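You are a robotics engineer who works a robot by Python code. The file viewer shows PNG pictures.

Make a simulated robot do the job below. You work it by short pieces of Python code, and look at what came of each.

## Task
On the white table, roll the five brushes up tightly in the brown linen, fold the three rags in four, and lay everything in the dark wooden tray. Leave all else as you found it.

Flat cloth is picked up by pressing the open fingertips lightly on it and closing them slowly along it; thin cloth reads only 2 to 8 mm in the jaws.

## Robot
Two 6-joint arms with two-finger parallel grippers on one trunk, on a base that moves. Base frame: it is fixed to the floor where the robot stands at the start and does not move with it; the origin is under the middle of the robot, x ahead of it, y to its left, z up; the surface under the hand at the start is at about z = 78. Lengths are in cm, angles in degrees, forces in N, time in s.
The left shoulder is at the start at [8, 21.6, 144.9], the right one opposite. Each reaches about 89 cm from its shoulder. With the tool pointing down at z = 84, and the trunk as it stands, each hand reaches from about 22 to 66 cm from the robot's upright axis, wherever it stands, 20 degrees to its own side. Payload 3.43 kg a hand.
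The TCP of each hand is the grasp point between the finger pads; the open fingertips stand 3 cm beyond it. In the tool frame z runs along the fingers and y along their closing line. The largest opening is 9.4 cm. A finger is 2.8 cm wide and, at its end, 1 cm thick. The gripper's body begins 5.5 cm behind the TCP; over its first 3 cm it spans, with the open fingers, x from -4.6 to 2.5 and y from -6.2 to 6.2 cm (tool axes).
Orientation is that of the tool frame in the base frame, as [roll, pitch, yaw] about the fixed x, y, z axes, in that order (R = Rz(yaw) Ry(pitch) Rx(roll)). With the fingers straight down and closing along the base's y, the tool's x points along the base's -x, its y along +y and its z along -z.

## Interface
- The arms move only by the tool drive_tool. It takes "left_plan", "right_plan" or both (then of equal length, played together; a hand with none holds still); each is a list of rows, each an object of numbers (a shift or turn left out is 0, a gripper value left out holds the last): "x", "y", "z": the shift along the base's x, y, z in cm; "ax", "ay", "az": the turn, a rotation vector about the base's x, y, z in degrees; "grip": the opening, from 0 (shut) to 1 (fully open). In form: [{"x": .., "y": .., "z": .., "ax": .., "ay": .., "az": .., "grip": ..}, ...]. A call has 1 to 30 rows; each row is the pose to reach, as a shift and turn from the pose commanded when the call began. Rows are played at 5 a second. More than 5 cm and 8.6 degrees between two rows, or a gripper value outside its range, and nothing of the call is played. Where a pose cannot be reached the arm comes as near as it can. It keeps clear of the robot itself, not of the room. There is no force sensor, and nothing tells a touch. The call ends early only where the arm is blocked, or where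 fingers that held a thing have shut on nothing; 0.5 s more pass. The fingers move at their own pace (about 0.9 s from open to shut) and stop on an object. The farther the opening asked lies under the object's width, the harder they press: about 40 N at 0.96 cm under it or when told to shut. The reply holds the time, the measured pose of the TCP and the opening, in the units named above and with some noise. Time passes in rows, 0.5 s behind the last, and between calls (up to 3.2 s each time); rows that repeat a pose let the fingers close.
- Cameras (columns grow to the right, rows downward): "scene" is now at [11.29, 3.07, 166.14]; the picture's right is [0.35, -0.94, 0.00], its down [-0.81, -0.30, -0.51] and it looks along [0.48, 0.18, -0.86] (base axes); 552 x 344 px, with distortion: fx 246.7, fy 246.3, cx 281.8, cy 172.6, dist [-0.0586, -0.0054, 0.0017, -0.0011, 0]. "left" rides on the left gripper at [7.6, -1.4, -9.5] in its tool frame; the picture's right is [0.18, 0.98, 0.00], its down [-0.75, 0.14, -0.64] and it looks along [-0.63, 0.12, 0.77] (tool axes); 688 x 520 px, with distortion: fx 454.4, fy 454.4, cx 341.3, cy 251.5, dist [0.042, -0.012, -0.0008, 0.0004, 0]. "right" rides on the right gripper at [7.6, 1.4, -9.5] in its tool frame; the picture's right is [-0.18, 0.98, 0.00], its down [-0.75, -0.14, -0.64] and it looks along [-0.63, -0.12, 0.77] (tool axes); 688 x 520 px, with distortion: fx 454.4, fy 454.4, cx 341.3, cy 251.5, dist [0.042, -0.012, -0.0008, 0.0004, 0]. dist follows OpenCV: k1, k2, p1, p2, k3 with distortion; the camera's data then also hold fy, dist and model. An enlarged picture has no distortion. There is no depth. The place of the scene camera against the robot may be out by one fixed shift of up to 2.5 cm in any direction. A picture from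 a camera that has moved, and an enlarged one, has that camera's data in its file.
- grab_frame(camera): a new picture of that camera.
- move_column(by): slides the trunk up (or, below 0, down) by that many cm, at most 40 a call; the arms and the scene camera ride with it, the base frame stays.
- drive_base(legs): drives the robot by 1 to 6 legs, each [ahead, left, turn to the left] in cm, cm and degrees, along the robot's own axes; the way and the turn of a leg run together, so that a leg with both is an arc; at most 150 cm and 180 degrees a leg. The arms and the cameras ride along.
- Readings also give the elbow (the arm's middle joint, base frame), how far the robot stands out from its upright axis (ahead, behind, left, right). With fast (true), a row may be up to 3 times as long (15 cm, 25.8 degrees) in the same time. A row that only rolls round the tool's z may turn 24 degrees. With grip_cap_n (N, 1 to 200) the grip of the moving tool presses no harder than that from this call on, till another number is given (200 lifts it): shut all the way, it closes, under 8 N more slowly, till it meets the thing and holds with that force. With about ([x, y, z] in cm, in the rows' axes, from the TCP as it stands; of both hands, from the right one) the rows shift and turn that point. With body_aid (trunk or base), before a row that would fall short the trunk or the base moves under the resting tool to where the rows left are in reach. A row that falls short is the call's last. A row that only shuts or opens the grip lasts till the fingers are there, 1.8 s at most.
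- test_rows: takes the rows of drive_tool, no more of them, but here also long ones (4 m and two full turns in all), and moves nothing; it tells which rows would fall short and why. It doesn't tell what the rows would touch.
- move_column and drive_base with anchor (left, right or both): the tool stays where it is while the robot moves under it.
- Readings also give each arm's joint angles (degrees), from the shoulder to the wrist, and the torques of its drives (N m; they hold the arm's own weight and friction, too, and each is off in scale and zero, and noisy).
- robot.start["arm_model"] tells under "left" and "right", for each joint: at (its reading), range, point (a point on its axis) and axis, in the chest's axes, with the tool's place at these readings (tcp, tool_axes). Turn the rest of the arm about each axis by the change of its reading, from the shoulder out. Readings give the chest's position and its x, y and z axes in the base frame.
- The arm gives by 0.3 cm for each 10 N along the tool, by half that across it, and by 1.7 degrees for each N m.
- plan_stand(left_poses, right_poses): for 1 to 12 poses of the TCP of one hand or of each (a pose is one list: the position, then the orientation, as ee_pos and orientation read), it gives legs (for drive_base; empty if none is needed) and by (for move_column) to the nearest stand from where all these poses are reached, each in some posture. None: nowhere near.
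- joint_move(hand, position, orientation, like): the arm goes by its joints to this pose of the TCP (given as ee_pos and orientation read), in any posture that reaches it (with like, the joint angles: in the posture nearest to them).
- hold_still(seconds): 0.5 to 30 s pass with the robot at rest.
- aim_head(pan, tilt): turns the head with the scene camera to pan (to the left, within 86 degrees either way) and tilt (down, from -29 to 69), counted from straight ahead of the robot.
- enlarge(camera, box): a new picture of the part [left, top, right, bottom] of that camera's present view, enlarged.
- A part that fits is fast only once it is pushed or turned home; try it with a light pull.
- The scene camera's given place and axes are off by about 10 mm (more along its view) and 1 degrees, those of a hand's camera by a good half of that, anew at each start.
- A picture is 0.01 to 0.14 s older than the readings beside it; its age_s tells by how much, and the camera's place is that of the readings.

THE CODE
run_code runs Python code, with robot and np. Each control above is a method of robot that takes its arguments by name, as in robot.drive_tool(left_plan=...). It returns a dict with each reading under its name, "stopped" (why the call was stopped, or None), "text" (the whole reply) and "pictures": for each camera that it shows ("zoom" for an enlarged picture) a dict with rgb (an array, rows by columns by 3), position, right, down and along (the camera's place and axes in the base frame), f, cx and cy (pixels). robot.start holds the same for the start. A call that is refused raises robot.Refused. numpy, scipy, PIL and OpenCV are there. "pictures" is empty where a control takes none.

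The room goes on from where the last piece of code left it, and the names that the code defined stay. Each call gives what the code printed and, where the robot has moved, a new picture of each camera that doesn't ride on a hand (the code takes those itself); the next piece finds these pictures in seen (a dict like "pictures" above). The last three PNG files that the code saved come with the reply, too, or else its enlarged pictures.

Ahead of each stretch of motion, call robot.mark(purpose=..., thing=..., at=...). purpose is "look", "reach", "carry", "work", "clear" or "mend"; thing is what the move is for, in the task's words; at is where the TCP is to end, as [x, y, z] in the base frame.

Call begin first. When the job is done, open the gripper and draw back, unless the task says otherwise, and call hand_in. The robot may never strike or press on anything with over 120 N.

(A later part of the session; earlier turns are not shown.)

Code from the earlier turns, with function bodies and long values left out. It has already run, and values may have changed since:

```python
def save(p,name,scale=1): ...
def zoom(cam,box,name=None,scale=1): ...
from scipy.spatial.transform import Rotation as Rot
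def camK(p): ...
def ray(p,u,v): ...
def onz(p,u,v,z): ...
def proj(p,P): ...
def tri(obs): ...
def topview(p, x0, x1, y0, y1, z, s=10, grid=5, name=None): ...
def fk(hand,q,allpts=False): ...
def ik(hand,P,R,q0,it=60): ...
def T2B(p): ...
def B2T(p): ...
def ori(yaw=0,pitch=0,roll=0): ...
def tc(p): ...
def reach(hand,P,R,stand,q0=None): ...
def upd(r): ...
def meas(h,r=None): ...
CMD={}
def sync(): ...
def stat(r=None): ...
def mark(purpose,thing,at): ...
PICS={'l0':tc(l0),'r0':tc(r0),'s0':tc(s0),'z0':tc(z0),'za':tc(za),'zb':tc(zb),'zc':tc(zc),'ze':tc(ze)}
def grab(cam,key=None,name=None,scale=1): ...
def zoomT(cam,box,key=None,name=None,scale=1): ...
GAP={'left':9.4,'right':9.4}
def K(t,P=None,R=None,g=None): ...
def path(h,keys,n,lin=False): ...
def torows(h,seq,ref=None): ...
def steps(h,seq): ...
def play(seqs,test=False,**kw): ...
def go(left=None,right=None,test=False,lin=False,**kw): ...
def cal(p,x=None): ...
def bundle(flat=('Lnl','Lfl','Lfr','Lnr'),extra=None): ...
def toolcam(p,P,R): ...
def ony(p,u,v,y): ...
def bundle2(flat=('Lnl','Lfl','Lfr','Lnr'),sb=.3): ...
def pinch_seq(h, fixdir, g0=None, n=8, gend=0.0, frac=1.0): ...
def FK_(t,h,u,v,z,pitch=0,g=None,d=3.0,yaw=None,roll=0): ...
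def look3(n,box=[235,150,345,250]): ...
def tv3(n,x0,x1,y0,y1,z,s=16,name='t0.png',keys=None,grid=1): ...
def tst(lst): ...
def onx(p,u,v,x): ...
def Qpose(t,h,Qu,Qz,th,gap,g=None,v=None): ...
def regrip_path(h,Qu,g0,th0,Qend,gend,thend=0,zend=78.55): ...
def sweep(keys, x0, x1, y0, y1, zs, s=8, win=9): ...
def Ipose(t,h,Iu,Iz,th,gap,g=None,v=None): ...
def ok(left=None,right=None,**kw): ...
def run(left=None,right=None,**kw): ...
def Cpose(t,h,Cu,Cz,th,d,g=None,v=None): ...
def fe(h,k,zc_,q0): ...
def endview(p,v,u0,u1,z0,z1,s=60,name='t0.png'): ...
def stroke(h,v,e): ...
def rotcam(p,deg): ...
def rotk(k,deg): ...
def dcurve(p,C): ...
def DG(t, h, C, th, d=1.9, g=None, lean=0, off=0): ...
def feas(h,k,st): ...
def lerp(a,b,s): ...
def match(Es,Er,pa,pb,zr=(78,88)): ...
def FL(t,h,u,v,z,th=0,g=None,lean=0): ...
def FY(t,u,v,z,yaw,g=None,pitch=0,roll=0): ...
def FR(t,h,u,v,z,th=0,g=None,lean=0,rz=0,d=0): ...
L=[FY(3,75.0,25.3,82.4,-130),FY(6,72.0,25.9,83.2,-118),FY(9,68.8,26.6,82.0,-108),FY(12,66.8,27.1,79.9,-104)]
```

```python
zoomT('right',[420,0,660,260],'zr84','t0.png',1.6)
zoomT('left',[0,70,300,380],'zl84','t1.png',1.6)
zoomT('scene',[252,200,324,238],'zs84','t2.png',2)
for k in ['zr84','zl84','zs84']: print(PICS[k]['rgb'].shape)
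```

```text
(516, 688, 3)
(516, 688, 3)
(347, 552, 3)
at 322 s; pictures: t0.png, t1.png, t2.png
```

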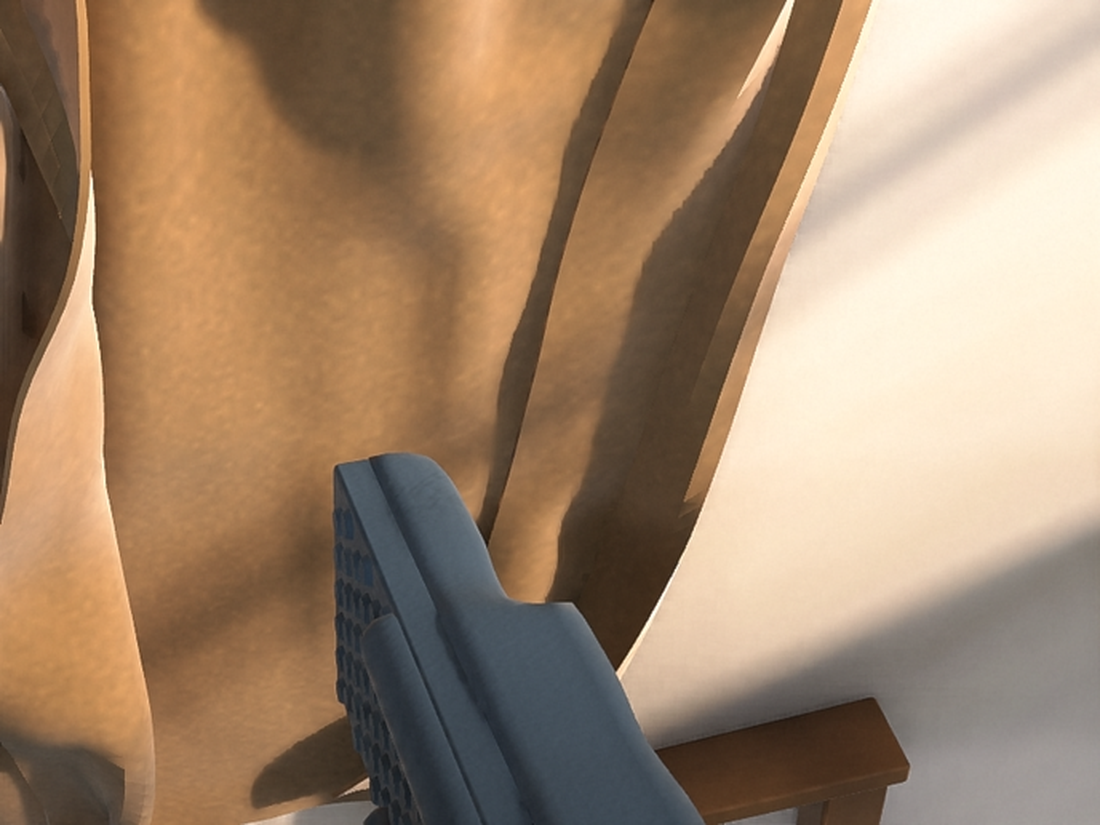

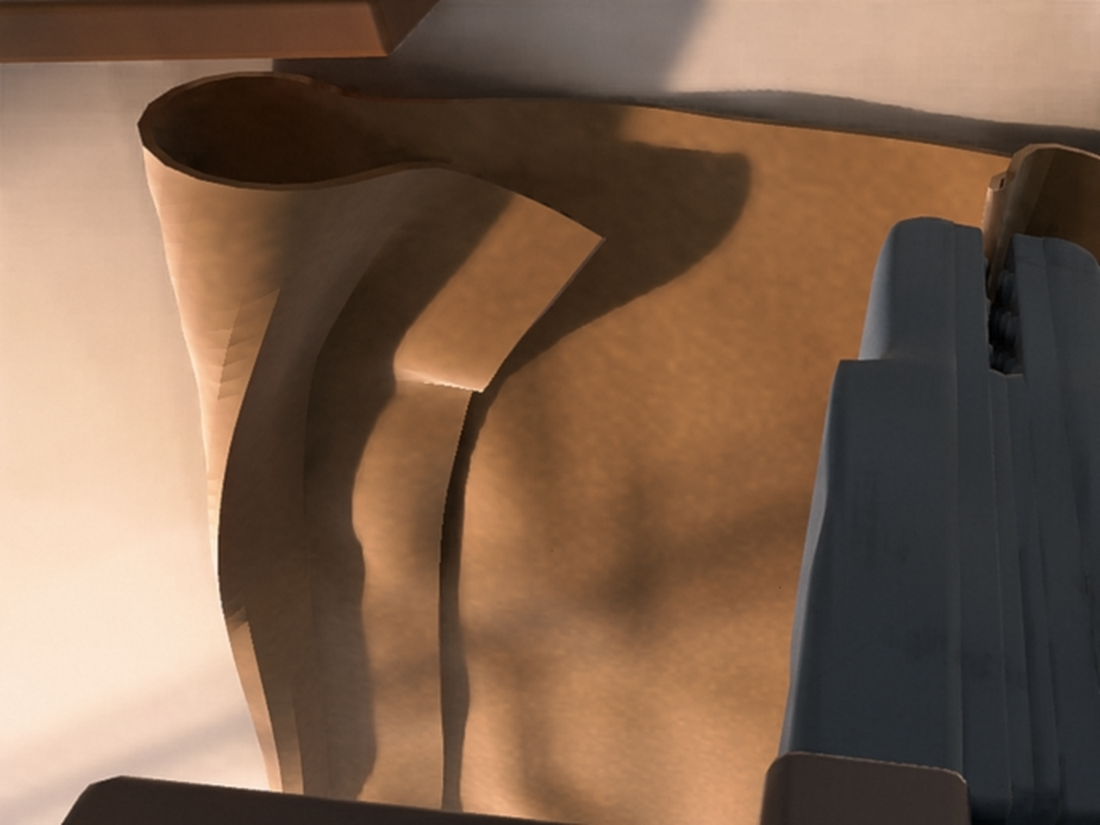

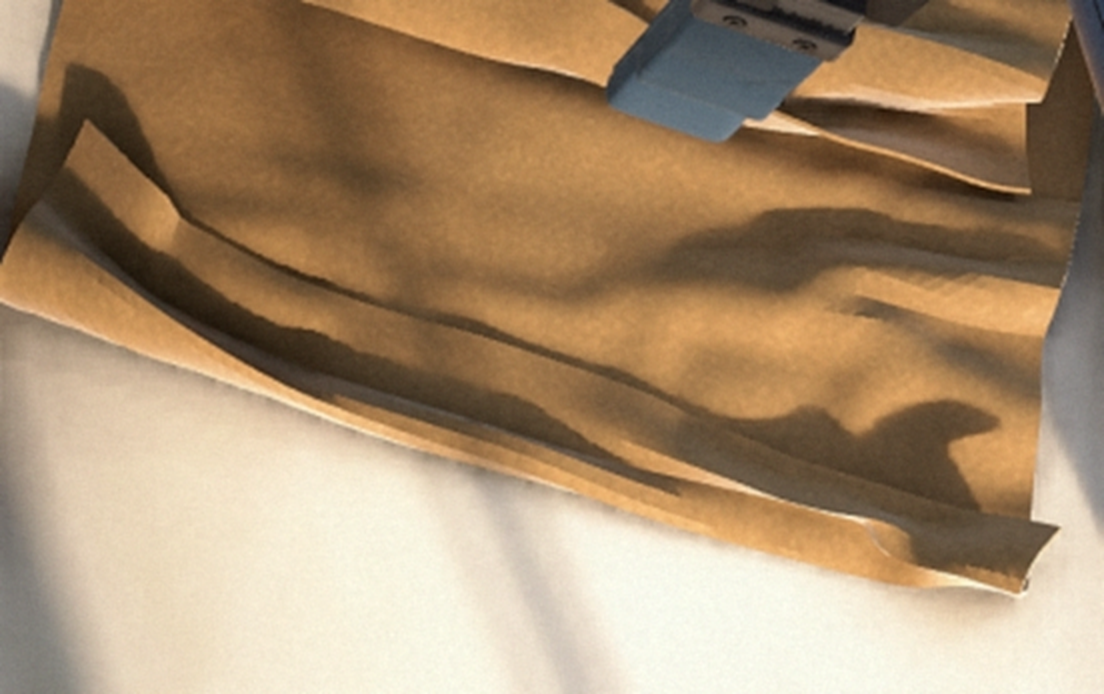

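```python
zl,zs,zr=cal('zl84'),cal('zs84'),cal('zr84')
print('left corner',tri([(zl,604/1.6,238/1.6),(zs,86/2,120/2)]))
print('kink',tri([(zl,480/1.6,391/1.6),(zs,181/2,217/2)]))
# hem free edge: scene points matched to left / right camera curves
El=np.array([(472,393),(455,450),(442,530),(441,650),(443,800)])/1.6
Er=np.array([(653,0),(620,85),(590,170),(560,270),(535,380),(510,480),(490,540)])/1.6
match(np.array([(240,255),(300,283),(400,315)])/2,El,zs,zl)
match(np.array([(400,315),(500,345),(600,378),(690,412)])/2,Er,zs,zr)
print('left edge of hem')
for a,b in [((435,167),(38,200)),((140,125),(0,290))]: print(tri([(zl,a[0]/1.6,a[1]/1.6),(zs,b[0]/2,b[1]/2)]))
for z in [78.3,79,80,81,82]: print(z,onz(zs,1059/2,527/2,z),onz(zs,1025/2,595/2,z))
print('shadows',onz(zs,68/2,63/2,78.15),onz(zs,1000/2,420/2,78.15),onz(zs,945/2,402/2,78.15))
```

```text
left corner (array([62.36, 27.93, 78.85]), [0.04, 0.04])
kink (array([60.07, 25.61, 78.55]), [0.06, 0.06])
[59.22 24.26 78.2 ] 0.5
[58.56 22.85 78.1 ] 0.0
[57.77 20.51 78.15] 0.4
[57.75 20.5  78.2 ] 0.0
[57.05 18.19 78.15] 0.3
[56.27 15.89 78.1 ] 0.3
[55.42 13.85 78.25] 7.4
left edge of hem
(array([60.51, 28.9 , 78.62]), [0.14, 0.14])
(array([57.96, 29.71, 79.32]), [0.04, 0.04])
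78.3 [52.74  5.63 78.3 ] [51.21  6.51 78.3 ]
79 [52.55  5.74 79.  ] [51.03  6.61 79.  ]
80 [52.27  5.89 80.  ] [50.77  6.75 80.  ]
81 [51.99  6.05 81.  ] [50.5   6.89 81.  ]
82 [51.71  6.2  82.  ] [50.24  7.04 82.  ]
shadows [64.07 28.54 78.15] [55.26  6.77 78.15] [55.68  8.   78.15]
at 322 s; pictures: none, as the robot has not moved
```

```python
mark('reach','brown linen',[61.4,26.9,84.5])
GAP['left']=0.2
L=[FY(2,66.9,27.1,79.0,-104,g=0.2),FY(5,66.6,27.15,79.05,-104,g=1.3),FY(8,66.0,27.2,82.3,-108,g=1.8),FY(13,61.4,26.95,81.8,-122,g=2.9,pitch=4)]
R=[K(3),FR(13,'right',52.0,7.9,82.6,0,g=4.5,lean=0,rz=-13)]
run(L,R)
look3(85,[245,160,335,245]); stat()
```

```text
left [61.13 26.96 84.8 ] zax [ 0.07 -0.   -1.  ] xax [0.53 0.85 0.04] gap 2.92 q [ -22    3    0   92   -1  -92 -101] tq [-0.2, 9.77, 0.01, 8.51, 0.09, 0.01, -0.05]
right [51.97  7.89 85.59] zax [-0. -0. -1.] xax [-0.23 -0.97  0.  ] gap 4.54 q [-21 -10   0 108   0 -98 -56] tq [0.47, 4.73, -0.81, 5.83, 0.03, -0.1, 0.03]
t 325.9 stopped None chest [ 16.8   19.12 141.93] [12.09, 22.26, 12.7]
at 326 s; pictures: scene, l85.png, r85.png, z85.png
```

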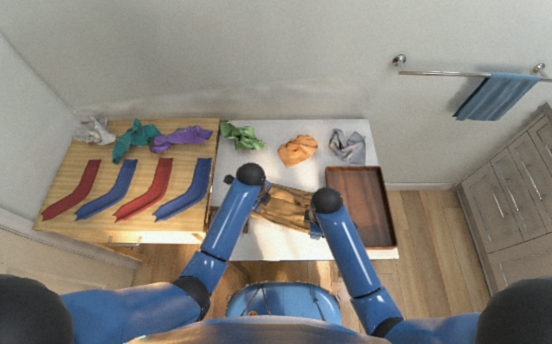

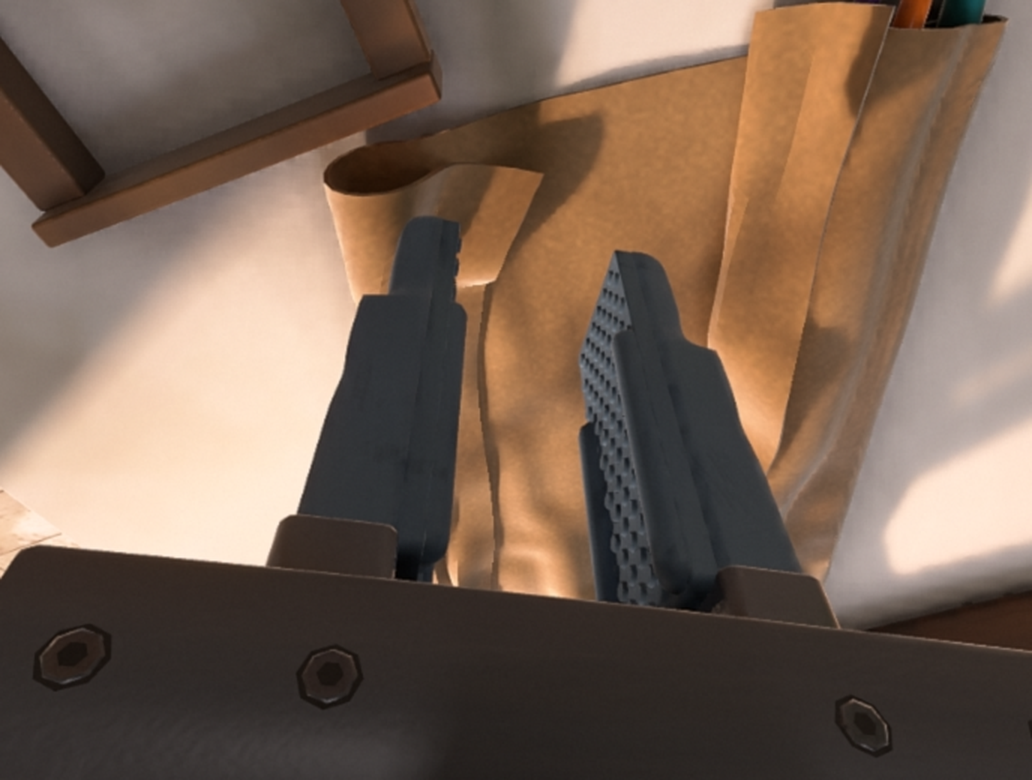

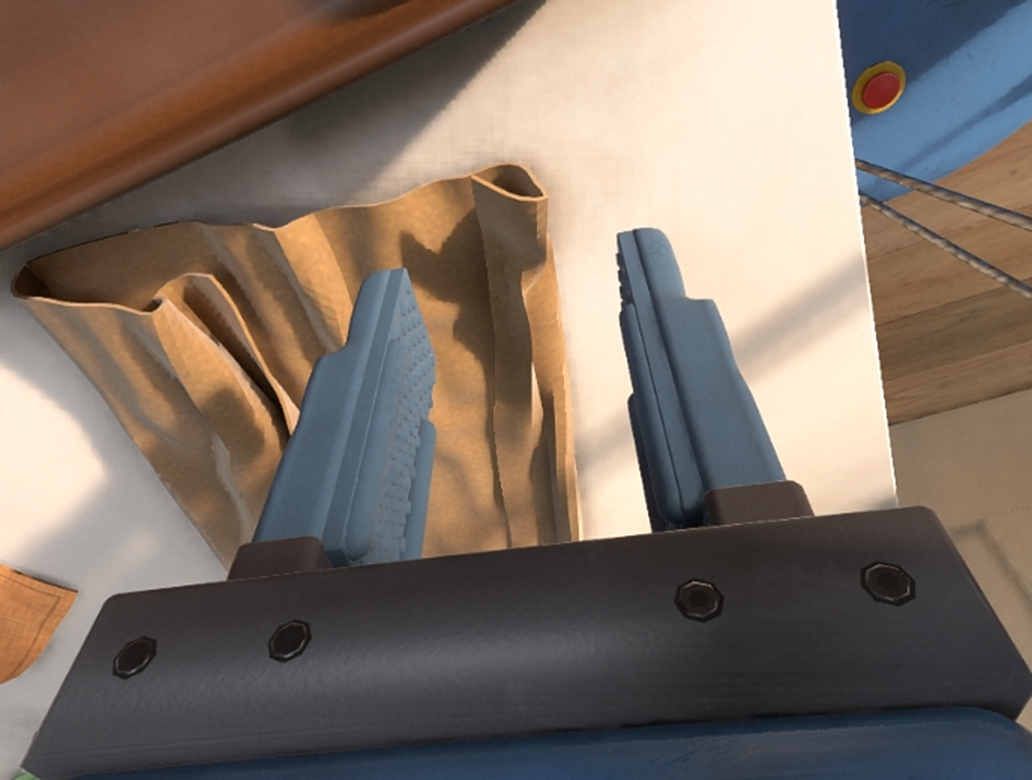

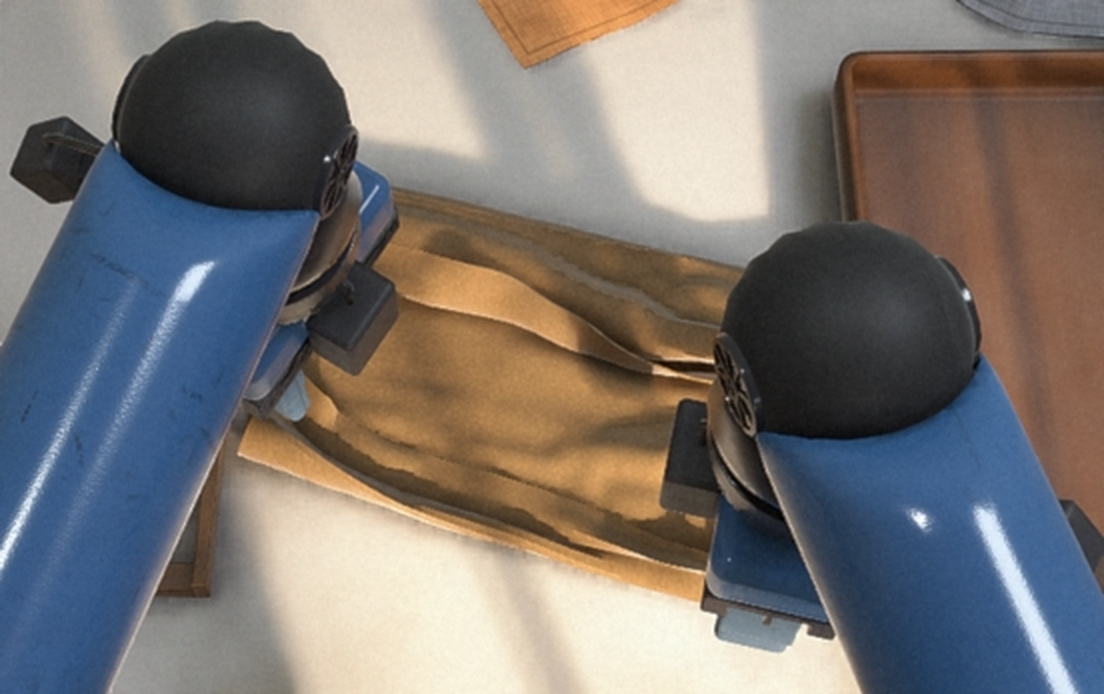

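```python
r=cal('r85'); l=cal('l85')
print('right corner',tri([(r,473/1.5,177/1.5),(zs,1059/2,527/2)]))
print('right fold top',tri([(r,546/1.5,199/1.5),(zs,1025/2,595/2)]))
print('left corner',tri([(l,543/1.5,173/1.5),(zs,86/2,120/2),(zl,604/1.6,238/1.6)]))
print('kink',tri([(l,496/1.5,283/1.5),(zs,181/2,217/2),(zl,480/1.6,391/1.6)]))
zoomT('right',[260,80,420,260],'zr85','t0.png',1.5)
endview(r,6.3,48,68,77,83,s=55,name='t1.png')
topview(l,56,74,16,32,78.6,s=45,grid=1,name='t2.png')
```

```text
right corner (array([52.35,  5.84, 79.66]), [0.01, 0.01])
right fold top (array([50.76,  6.8 , 80.25]), [0.06, 0.06])
left corner (array([62.35, 27.93, 78.85]), [0.03, 0.03, 0.06])
kink (array([60.12, 25.59, 78.54]), [0.11, 0.11, 0.03])
at 326 s; pictures: t0.png, t1.png, t2.png
```

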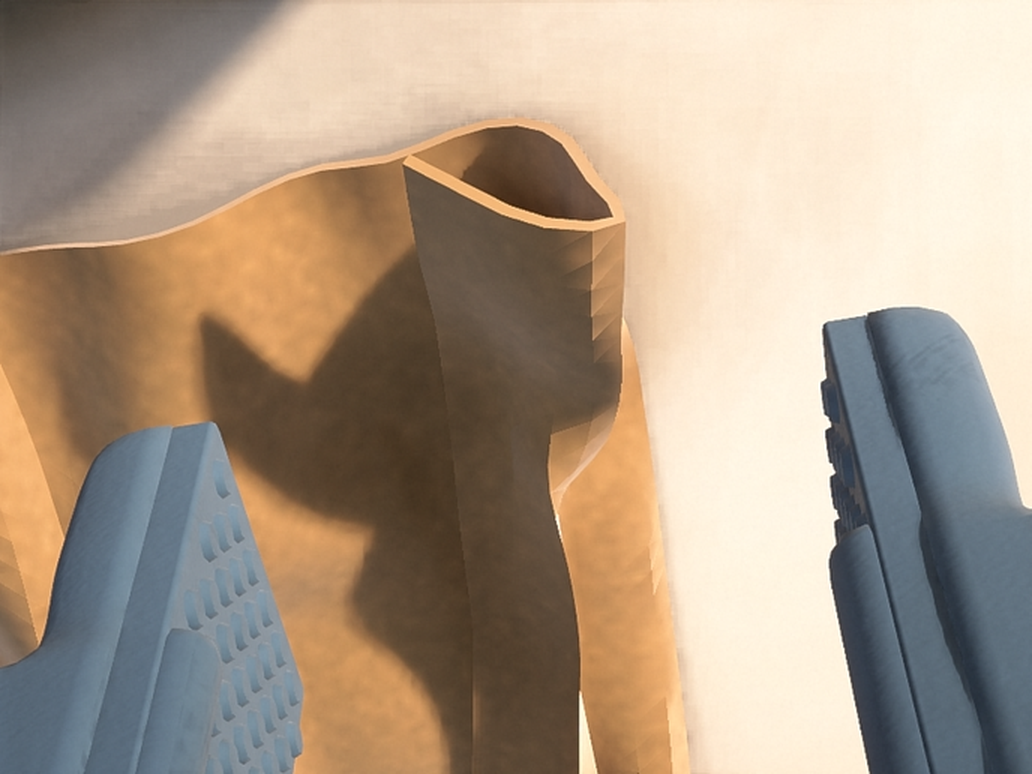

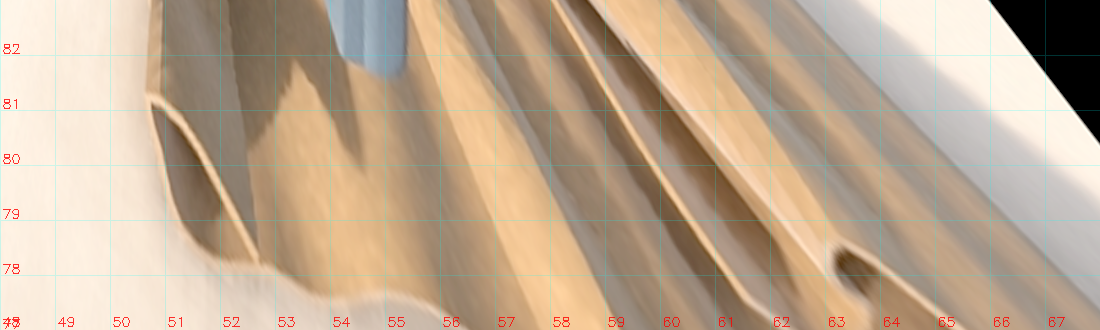

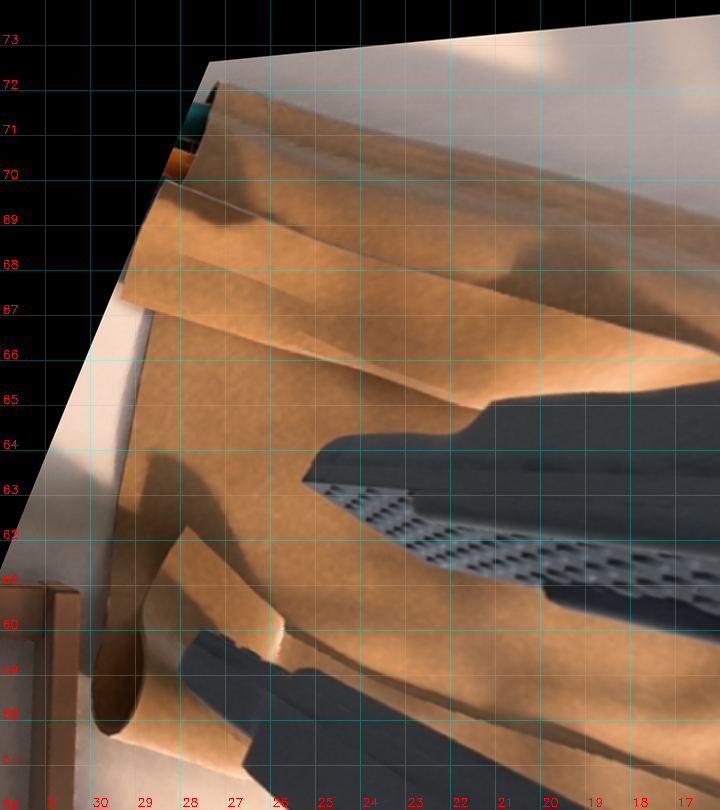

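```python
mark('reach','brown linen',[61.2,26.95,81.3])
def tipC(h,tip,th,g,rz,side):
    # fingertip centre from the pad-edge position of one finger (side=+1 far, -1 near)
    a=np.radians(th); Rz=Rot.from_euler('z',rz,degrees=True).as_matrix()
    return np.array(tip,float)-side*g/2*(Rz@np.array([np.cos(a),0,np.sin(a)]))
c1=tipC('right',[54.0,7.3,79.6],-35,3.6,-13,1); c2=tipC('right',[52.9,7.55,79.0],-35,3.6,-13,1); c3=tipC('right',[51.15,7.95,78.95],-35,3.6,-13,1)
L=[K(3),FY(9,61.4,26.95,78.9,-122,g=2.9,pitch=4),FY(13,61.4,26.95,78.33,-122,g=2.9,pitch=4)]
R=[FR(6,'right',*c1,-35,g=3.6,rz=-13),FR(9,'right',*c2,-35,g=3.6,rz=-13),FR(13,'right',*c3,-35,g=3.6,rz=-13)]
run(L,R)
zoomT('left',[180,80,480,330],'zl86','t0.png',1.3); zoomT('right',[200,60,500,310],'zr86','t1.png',1.3); stat()
```

```text
left [61.2  26.92 81.41] zax [ 0.07 -0.   -1.  ] xax [0.53 0.85 0.03] gap 2.92 q [ -22    4    0   86   -1  -86 -101] tq [-0.08, 9.52, 0.17, 8.0, 0.03, 0.08, -0.02]
right [51.41  7.89 82.25] zax [-0.56  0.13 -0.82] xax [-0.23 -0.97 -0.  ] gap 3.65 q [ -11    6    0   77   15 -115  -63] tq [0.82, 8.69, -0.85, 4.95, 0.25, -0.66, 0.0]
t 328.9 stopped None chest [ 16.78  19.11 141.94] [12.09, 22.26, 12.7]
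at 329 s; pictures: scene, t0.png, t1.png
```

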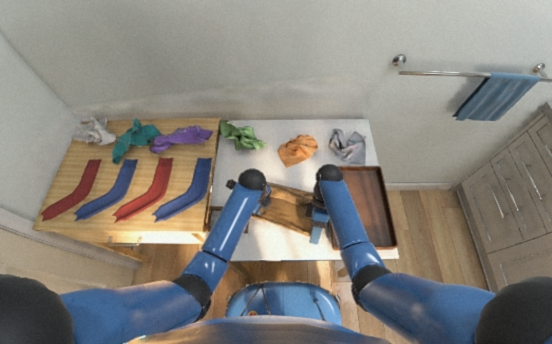

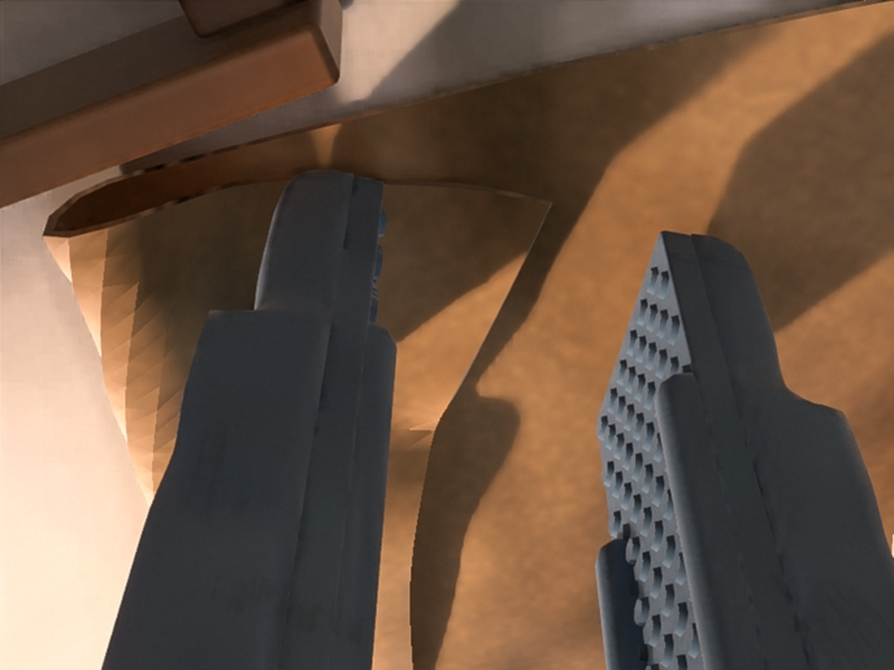

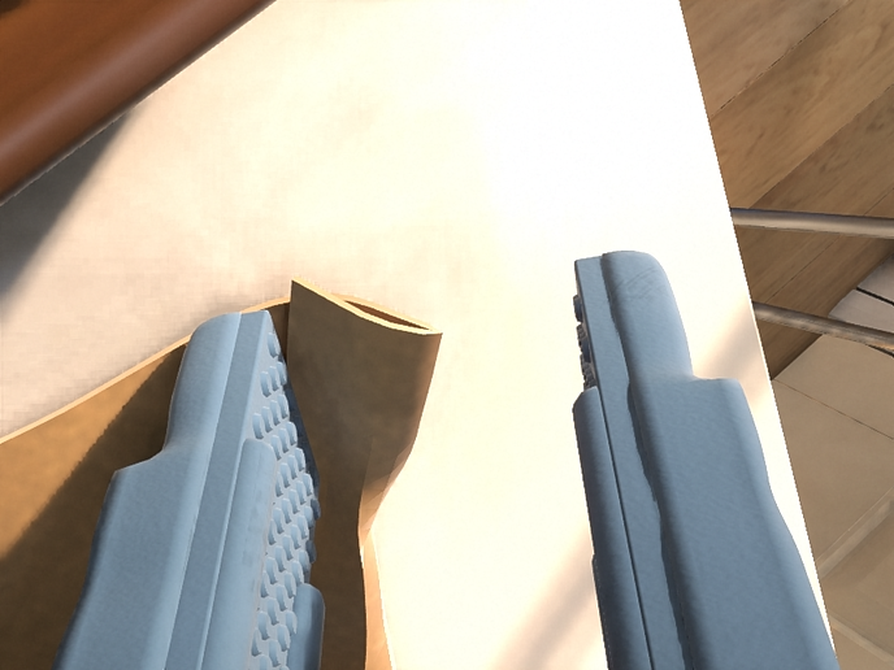

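```python
p=zoomT('scene',[296,205,336,245],'zs86','t0.png',2)
zr=cal('zr86'); P,Rm=meas('right')
for z in [78.5,79,79.5,80,80.5]:
    a=onz(zr,295/1.3,282/1.3,z); b=onz(zr,440/1.3,333/1.3,z)
    print(z,a,Rm.T@(a-P),b,Rm.T@(b-P))
```

```text
78.5 [50.41  6.64 78.5 ] [ 1.45 -1.58  3.46] [48.96  8.75 78.5 ] [-0.27 -0.03  4.55]
79 [50.55  6.32 79.  ] [ 1.74 -1.47  2.93] [49.16  8.34 79.  ] [0.08 0.02 3.98]
79.5 [50.69  5.99 79.5 ] [ 2.02 -1.35  2.4 ] [49.35  7.94 79.5 ] [0.43 0.08 3.4 ]
80 [50.83  5.67 80.  ] [ 2.3  -1.24  1.87] [49.55  7.53 80.  ] [0.78 0.13 2.83]
80.5 [50.97  5.34 80.5 ] [ 2.59 -1.12  1.34] [49.75  7.12 80.5 ] [1.13 0.18 2.26]
at 329 s; pictures: t0.png
```

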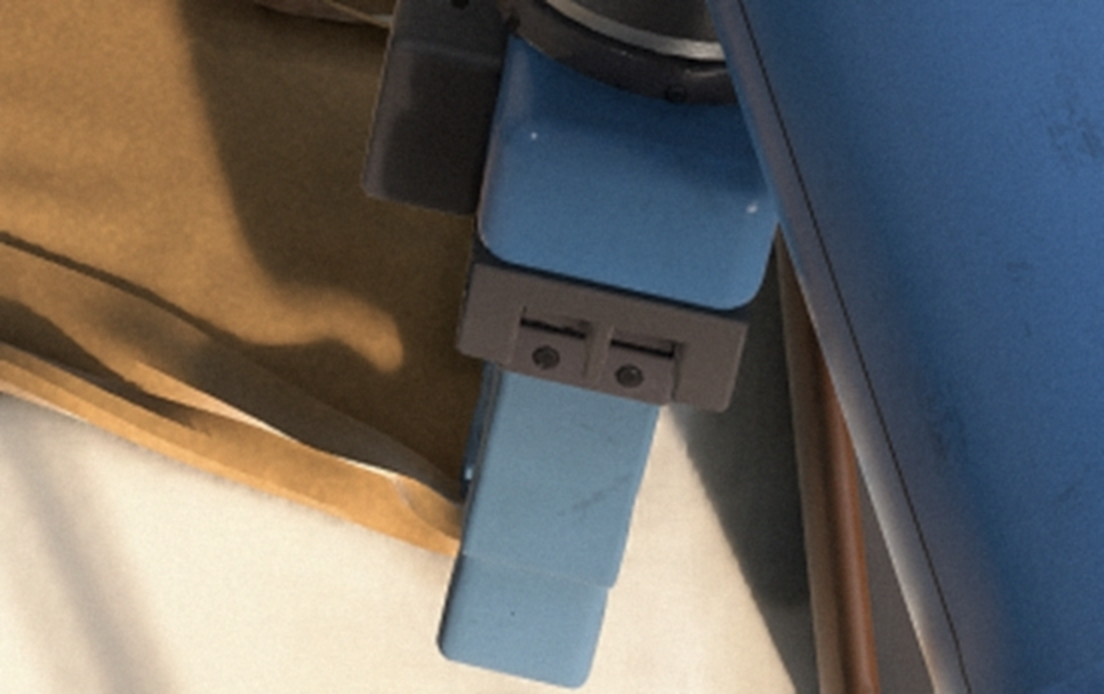

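```python
c4=tipC('right',[51.2,7.95,78.75],-4,3.0,-13,1)
run(None,[FR(5,'right',*c4,-4,g=3.0,rz=-13)])
mark('work','brown linen',[60.1,27.7,81.3])
yl=CMD['left'][1][:,1]; yl=yl if yl[0]<0 else -yl
yr=CMD['right'][1][:,1]; yr=yr if yr[0]>0 else -yr
play({'left':pinch_seq('left',yl),'right':pinch_seq('right',yr)},grip_cap_n=200)
zoomT('left',[180,80,480,330],'zl87','t0.png',1.3); zoomT('right',[200,60,500,310],'zr87','t1.png',1.3); stat()
```

```text
left [60.22 27.54 81.46] zax [ 0.07 -0.   -1.  ] xax [0.53 0.85 0.03] gap 0.19 q [ -21    2    0   88   -1  -86 -101] tq [-0.06, 6.09, 0.12, 6.65, -0.05, -0.32, 0.01]
right [51.25  7.91 81.77] zax [-0.07  0.02 -1.  ] xax [-0.23 -0.97  0.  ] gap 0.27 q [-20  -9   0 100   2 -94 -57] tq [-0.02, 4.4, -0.86, 6.03, 0.0, -0.14, 0.04]
t 332.8 stopped None chest [ 16.77  19.08 141.94] [12.09, 22.26, 12.7]
at 333 s; pictures: scene, t0.png, t1.png
```

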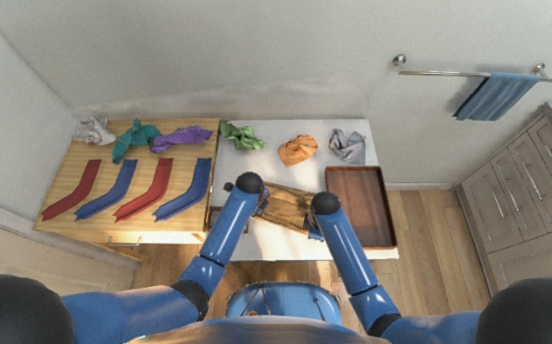

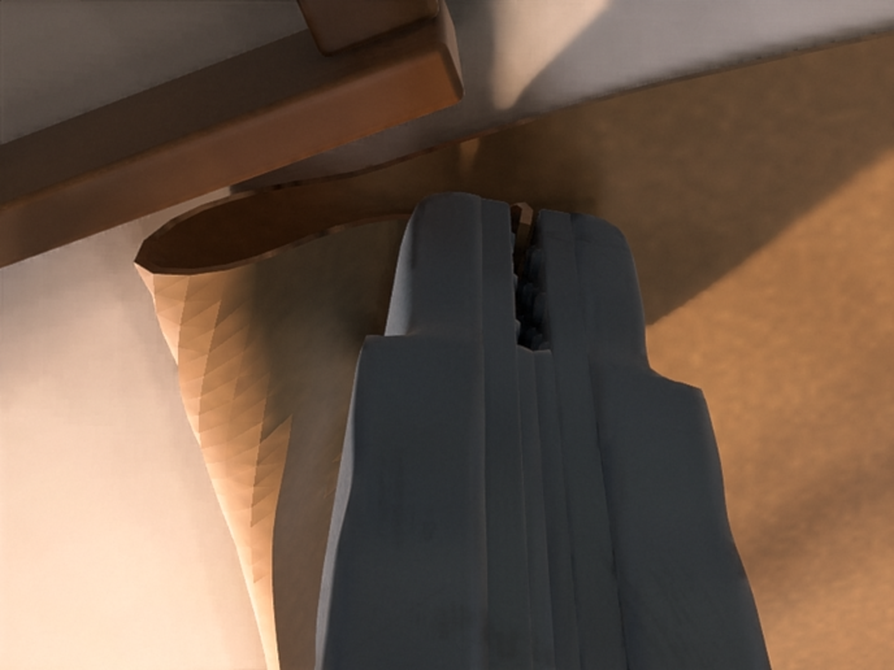

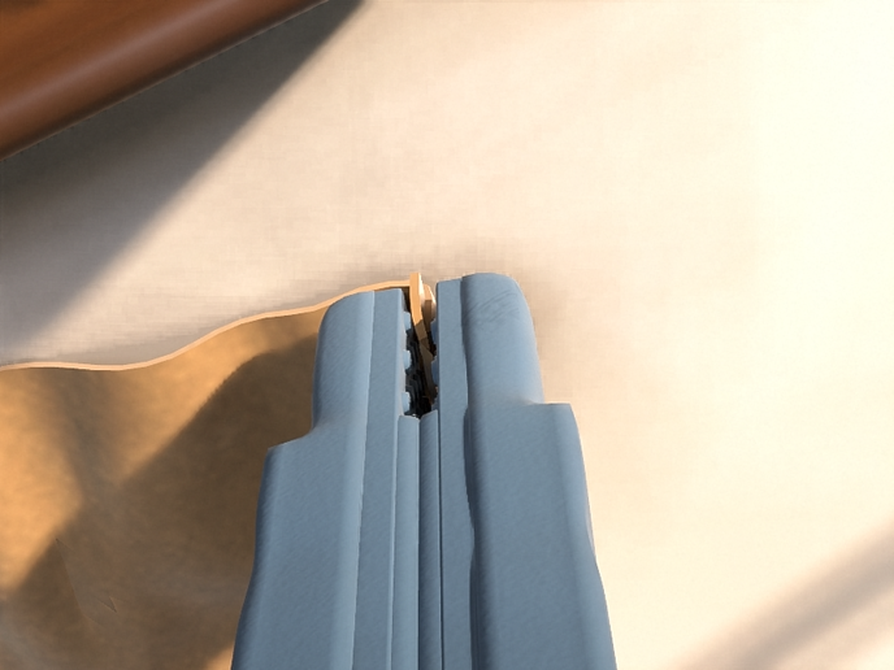

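```python
O=np.array([67.2,28.6]); ea=np.array([np.cos(np.radians(-12.7)),np.sin(np.radians(-12.7))]); eb=np.array([-ea[1],ea[0]])
def AB(a,b): return O+a*ea+b*eb
def toAB(u,v): d=np.array([u,v])-O; return np.array([d@ea,d@eb])
def FP(t,h,a,b,z,th=0,g=None,lean=0,d=0): 
    u,v=AB(a,b); return FR(t,h,u,v,z,th,g=g,lean=lean,rz=-12.7,d=d)
mark('work','brown linen',[*AB(11,-1.5),85])
L=[FY(3,60.0,28.0,81.5,-116,pitch=2),FP(7,'left',-7.0,-1.6,87.3,0),FP(11,'left',-2.5,-1.4,91.0,3),FP(15,'left',3.5,-1.4,90.6,10),FP(19,'left',8.5,-1.4,87.3,17),FP(22,'left',11.0,-1.4,83.8,20)]
R=[FP(3,'right',-10.8,-23.4,80.8,-3),FP(7,'right',-7.8,-23.0,86.2,0),FP(11,'right',-2.8,-22.9,89.4,2),FP(15,'right',2.8,-22.9,89.3,6),FP(19,'right',7.3,-22.9,86.4,10),FP(22,'right',9.4,-22.9,83.4,12)]
run(L,R)
look3(88,[245,150,335,235]); stat()
```

```text
left [76.61 24.98 86.63] zax [ 0.33 -0.07 -0.94] xax [0.22 0.98 0.  ] gap 0.19 q [-18  19   0  72  -2 -72 -85] tq [0.13, 13.42, 0.3, 8.97, -0.03, 0.66, -0.04]
right [70.67  4.29 86.33] zax [ 0.2  -0.05 -0.98] xax [-0.22 -0.98  0.  ] gap 0.27 q [-10  11   0  85  -5 -84 -67] tq [0.04, 11.18, -0.89, 6.78, -0.24, 0.31, 0.06]
t 337.6 stopped None chest [ 16.79  19.1  141.93] [12.09, 22.26, 12.7]
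at 338 s; pictures: scene, l88.png, r88.png, z88.png
```

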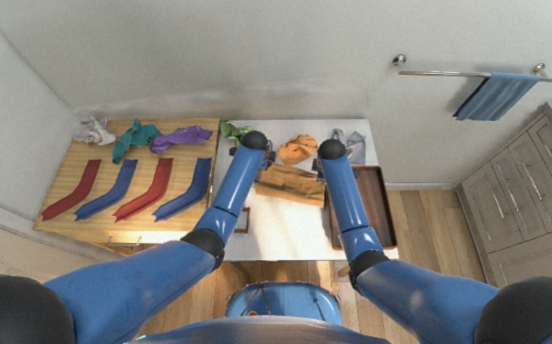

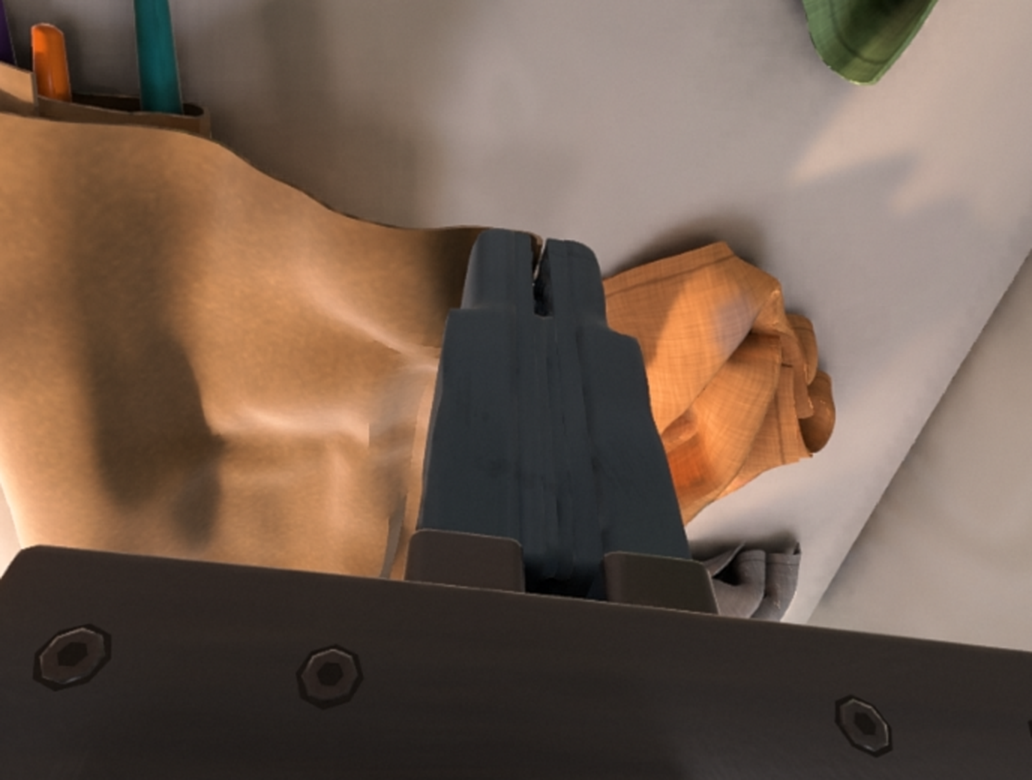

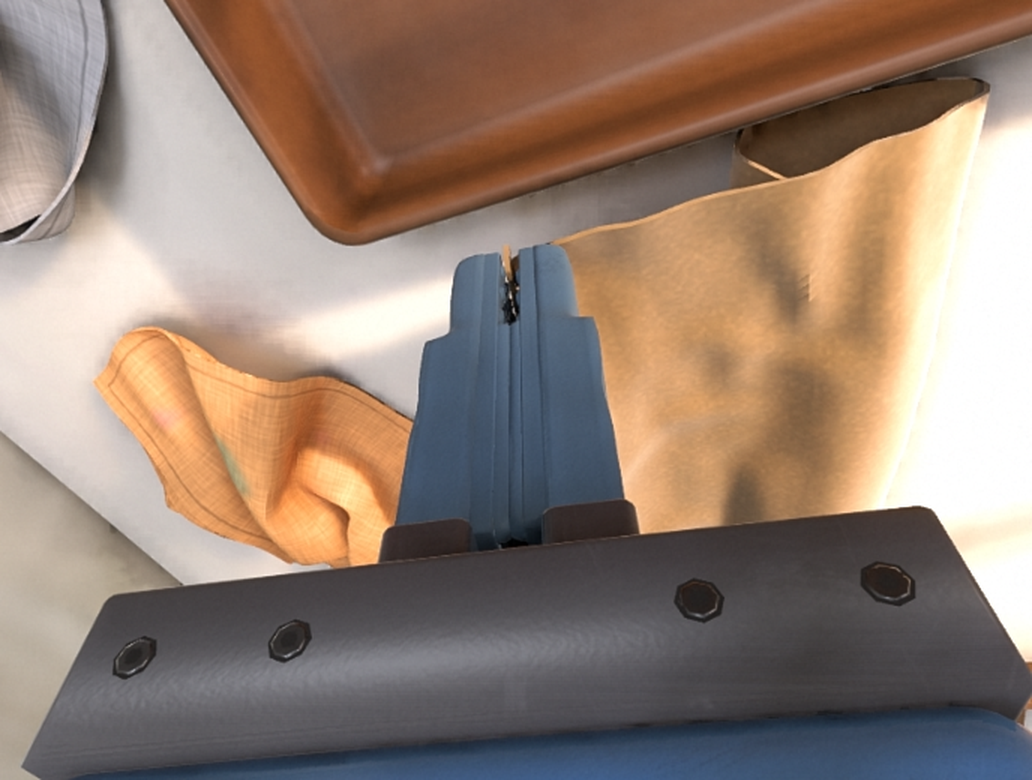

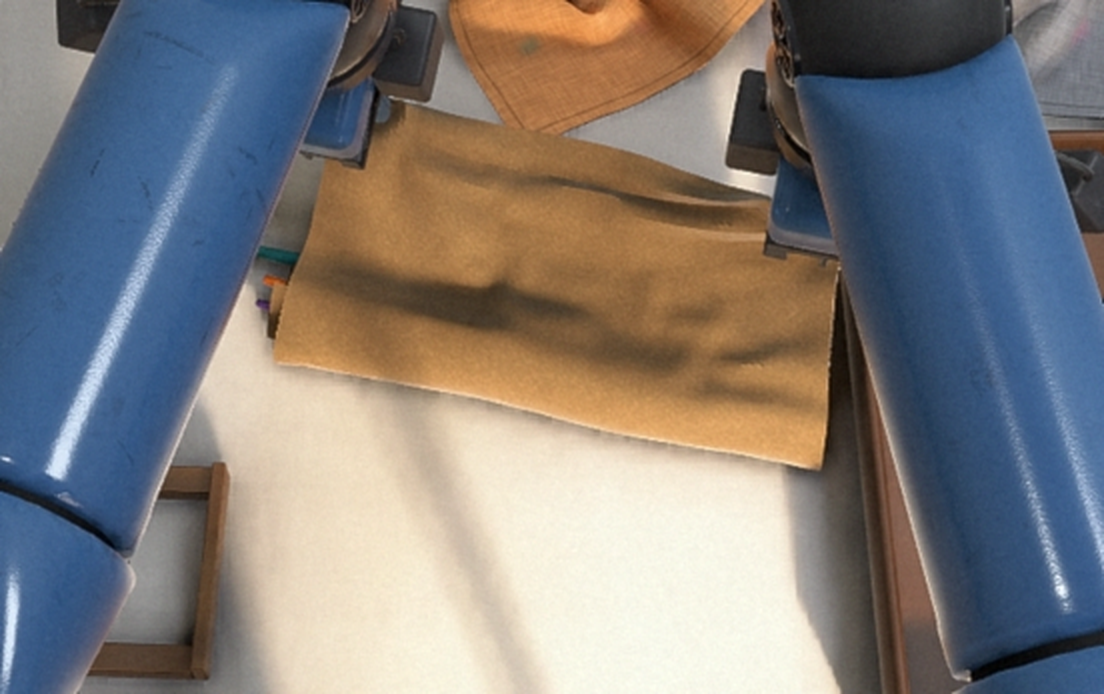

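```python
z=cal('z88'); r=cal('r88'); l=cal('l88')
for nm,px in [('nearL',(276,363)),('nearM',(545,415)),('nearR',(822,468))]:
    X=onz(z,px[0]/2,px[1]/2,79.0); print(nm,X,toAB(*X[:2]))
X,e=tri([(z,822/2,468/2),(r,989/1.5,88/1.5)]); print('nearR tri',X,e,toAB(*X[:2]))
X=onz(r,737/1.5,145/1.5,78.8); print('farR',X,toAB(*X[:2]))
X=onz(l,208/1.5,108/1.5,78.6); print('farL',X,toAB(*X[:2]))
X,e=tri([(z,265/2,281/2),(l,46/1.5,27/1.5)]); print('orange',X,e,toAB(*X[:2]))
X=onz(z,257/2,303/2,78.5); print('purple',X,toAB(*X[:2]))
zoomT('scene',[255,175,285,205],'zs88','t0.png',2)
```

```text
nearL [66.06 28.65 79.  ] [-1.12 -0.2 ]
nearM [63.5  16.49 79.  ] [ -0.94 -12.63]
nearR [60.97  4.33 79.  ] [ -0.74 -25.05]
nearR tri [61.12  4.34 78.78] [0.08, 0.08] [ -0.6 -25. ]
farR [66.32  3.97 78.8 ] [  4.55 -24.22]
farL [72.35 27.34 78.6 ] [ 5.3  -0.09]
orange [70.21 29.32 79.05] [0.06, 0.06] [2.78 1.37]
purple [69.32 29.75 78.5 ] [1.81 1.59]
at 338 s; pictures: t0.png
```

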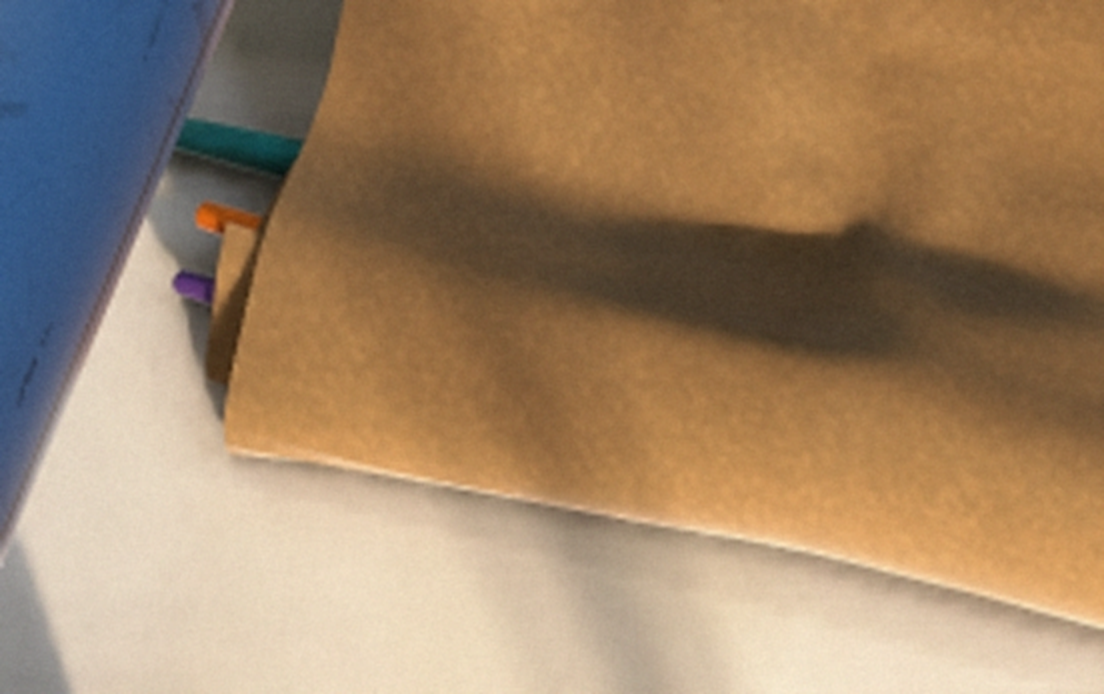

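```python
mark('work','brown linen',[*AB(14.5,-1.4),84])
L=[FP(7,'left',15.3,-1.2,81.2,26)]
R=[FP(7,'right',11.9,-22.6,81.9,14)]
run(L,R)
look3(89,[245,150,335,235]); stat()
z=cal('z89')
```

```text
left [80.57 24.3  83.92] zax [ 0.42 -0.1  -0.9 ] xax [0.22 0.97 0.  ] gap 0.19 q [-17  24   0  58  -2 -56 -85] tq [-0.54, 15.31, 0.29, 9.26, -0.09, 0.76, 0.05]
right [73.16  4.05 84.85] zax [ 0.23 -0.05 -0.97] xax [-0.22 -0.98 -0.  ] gap 0.27 q [-10  14   0  77  -5 -79 -67] tq [0.68, 12.15, -0.81, 6.48, -0.1, 0.26, 0.0]
t 339.3 stopped None chest [ 16.81  19.12 141.93] [12.09, 22.26, 12.7]
at 340 s; pictures: scene, l89.png, r89.png, z89.png
```

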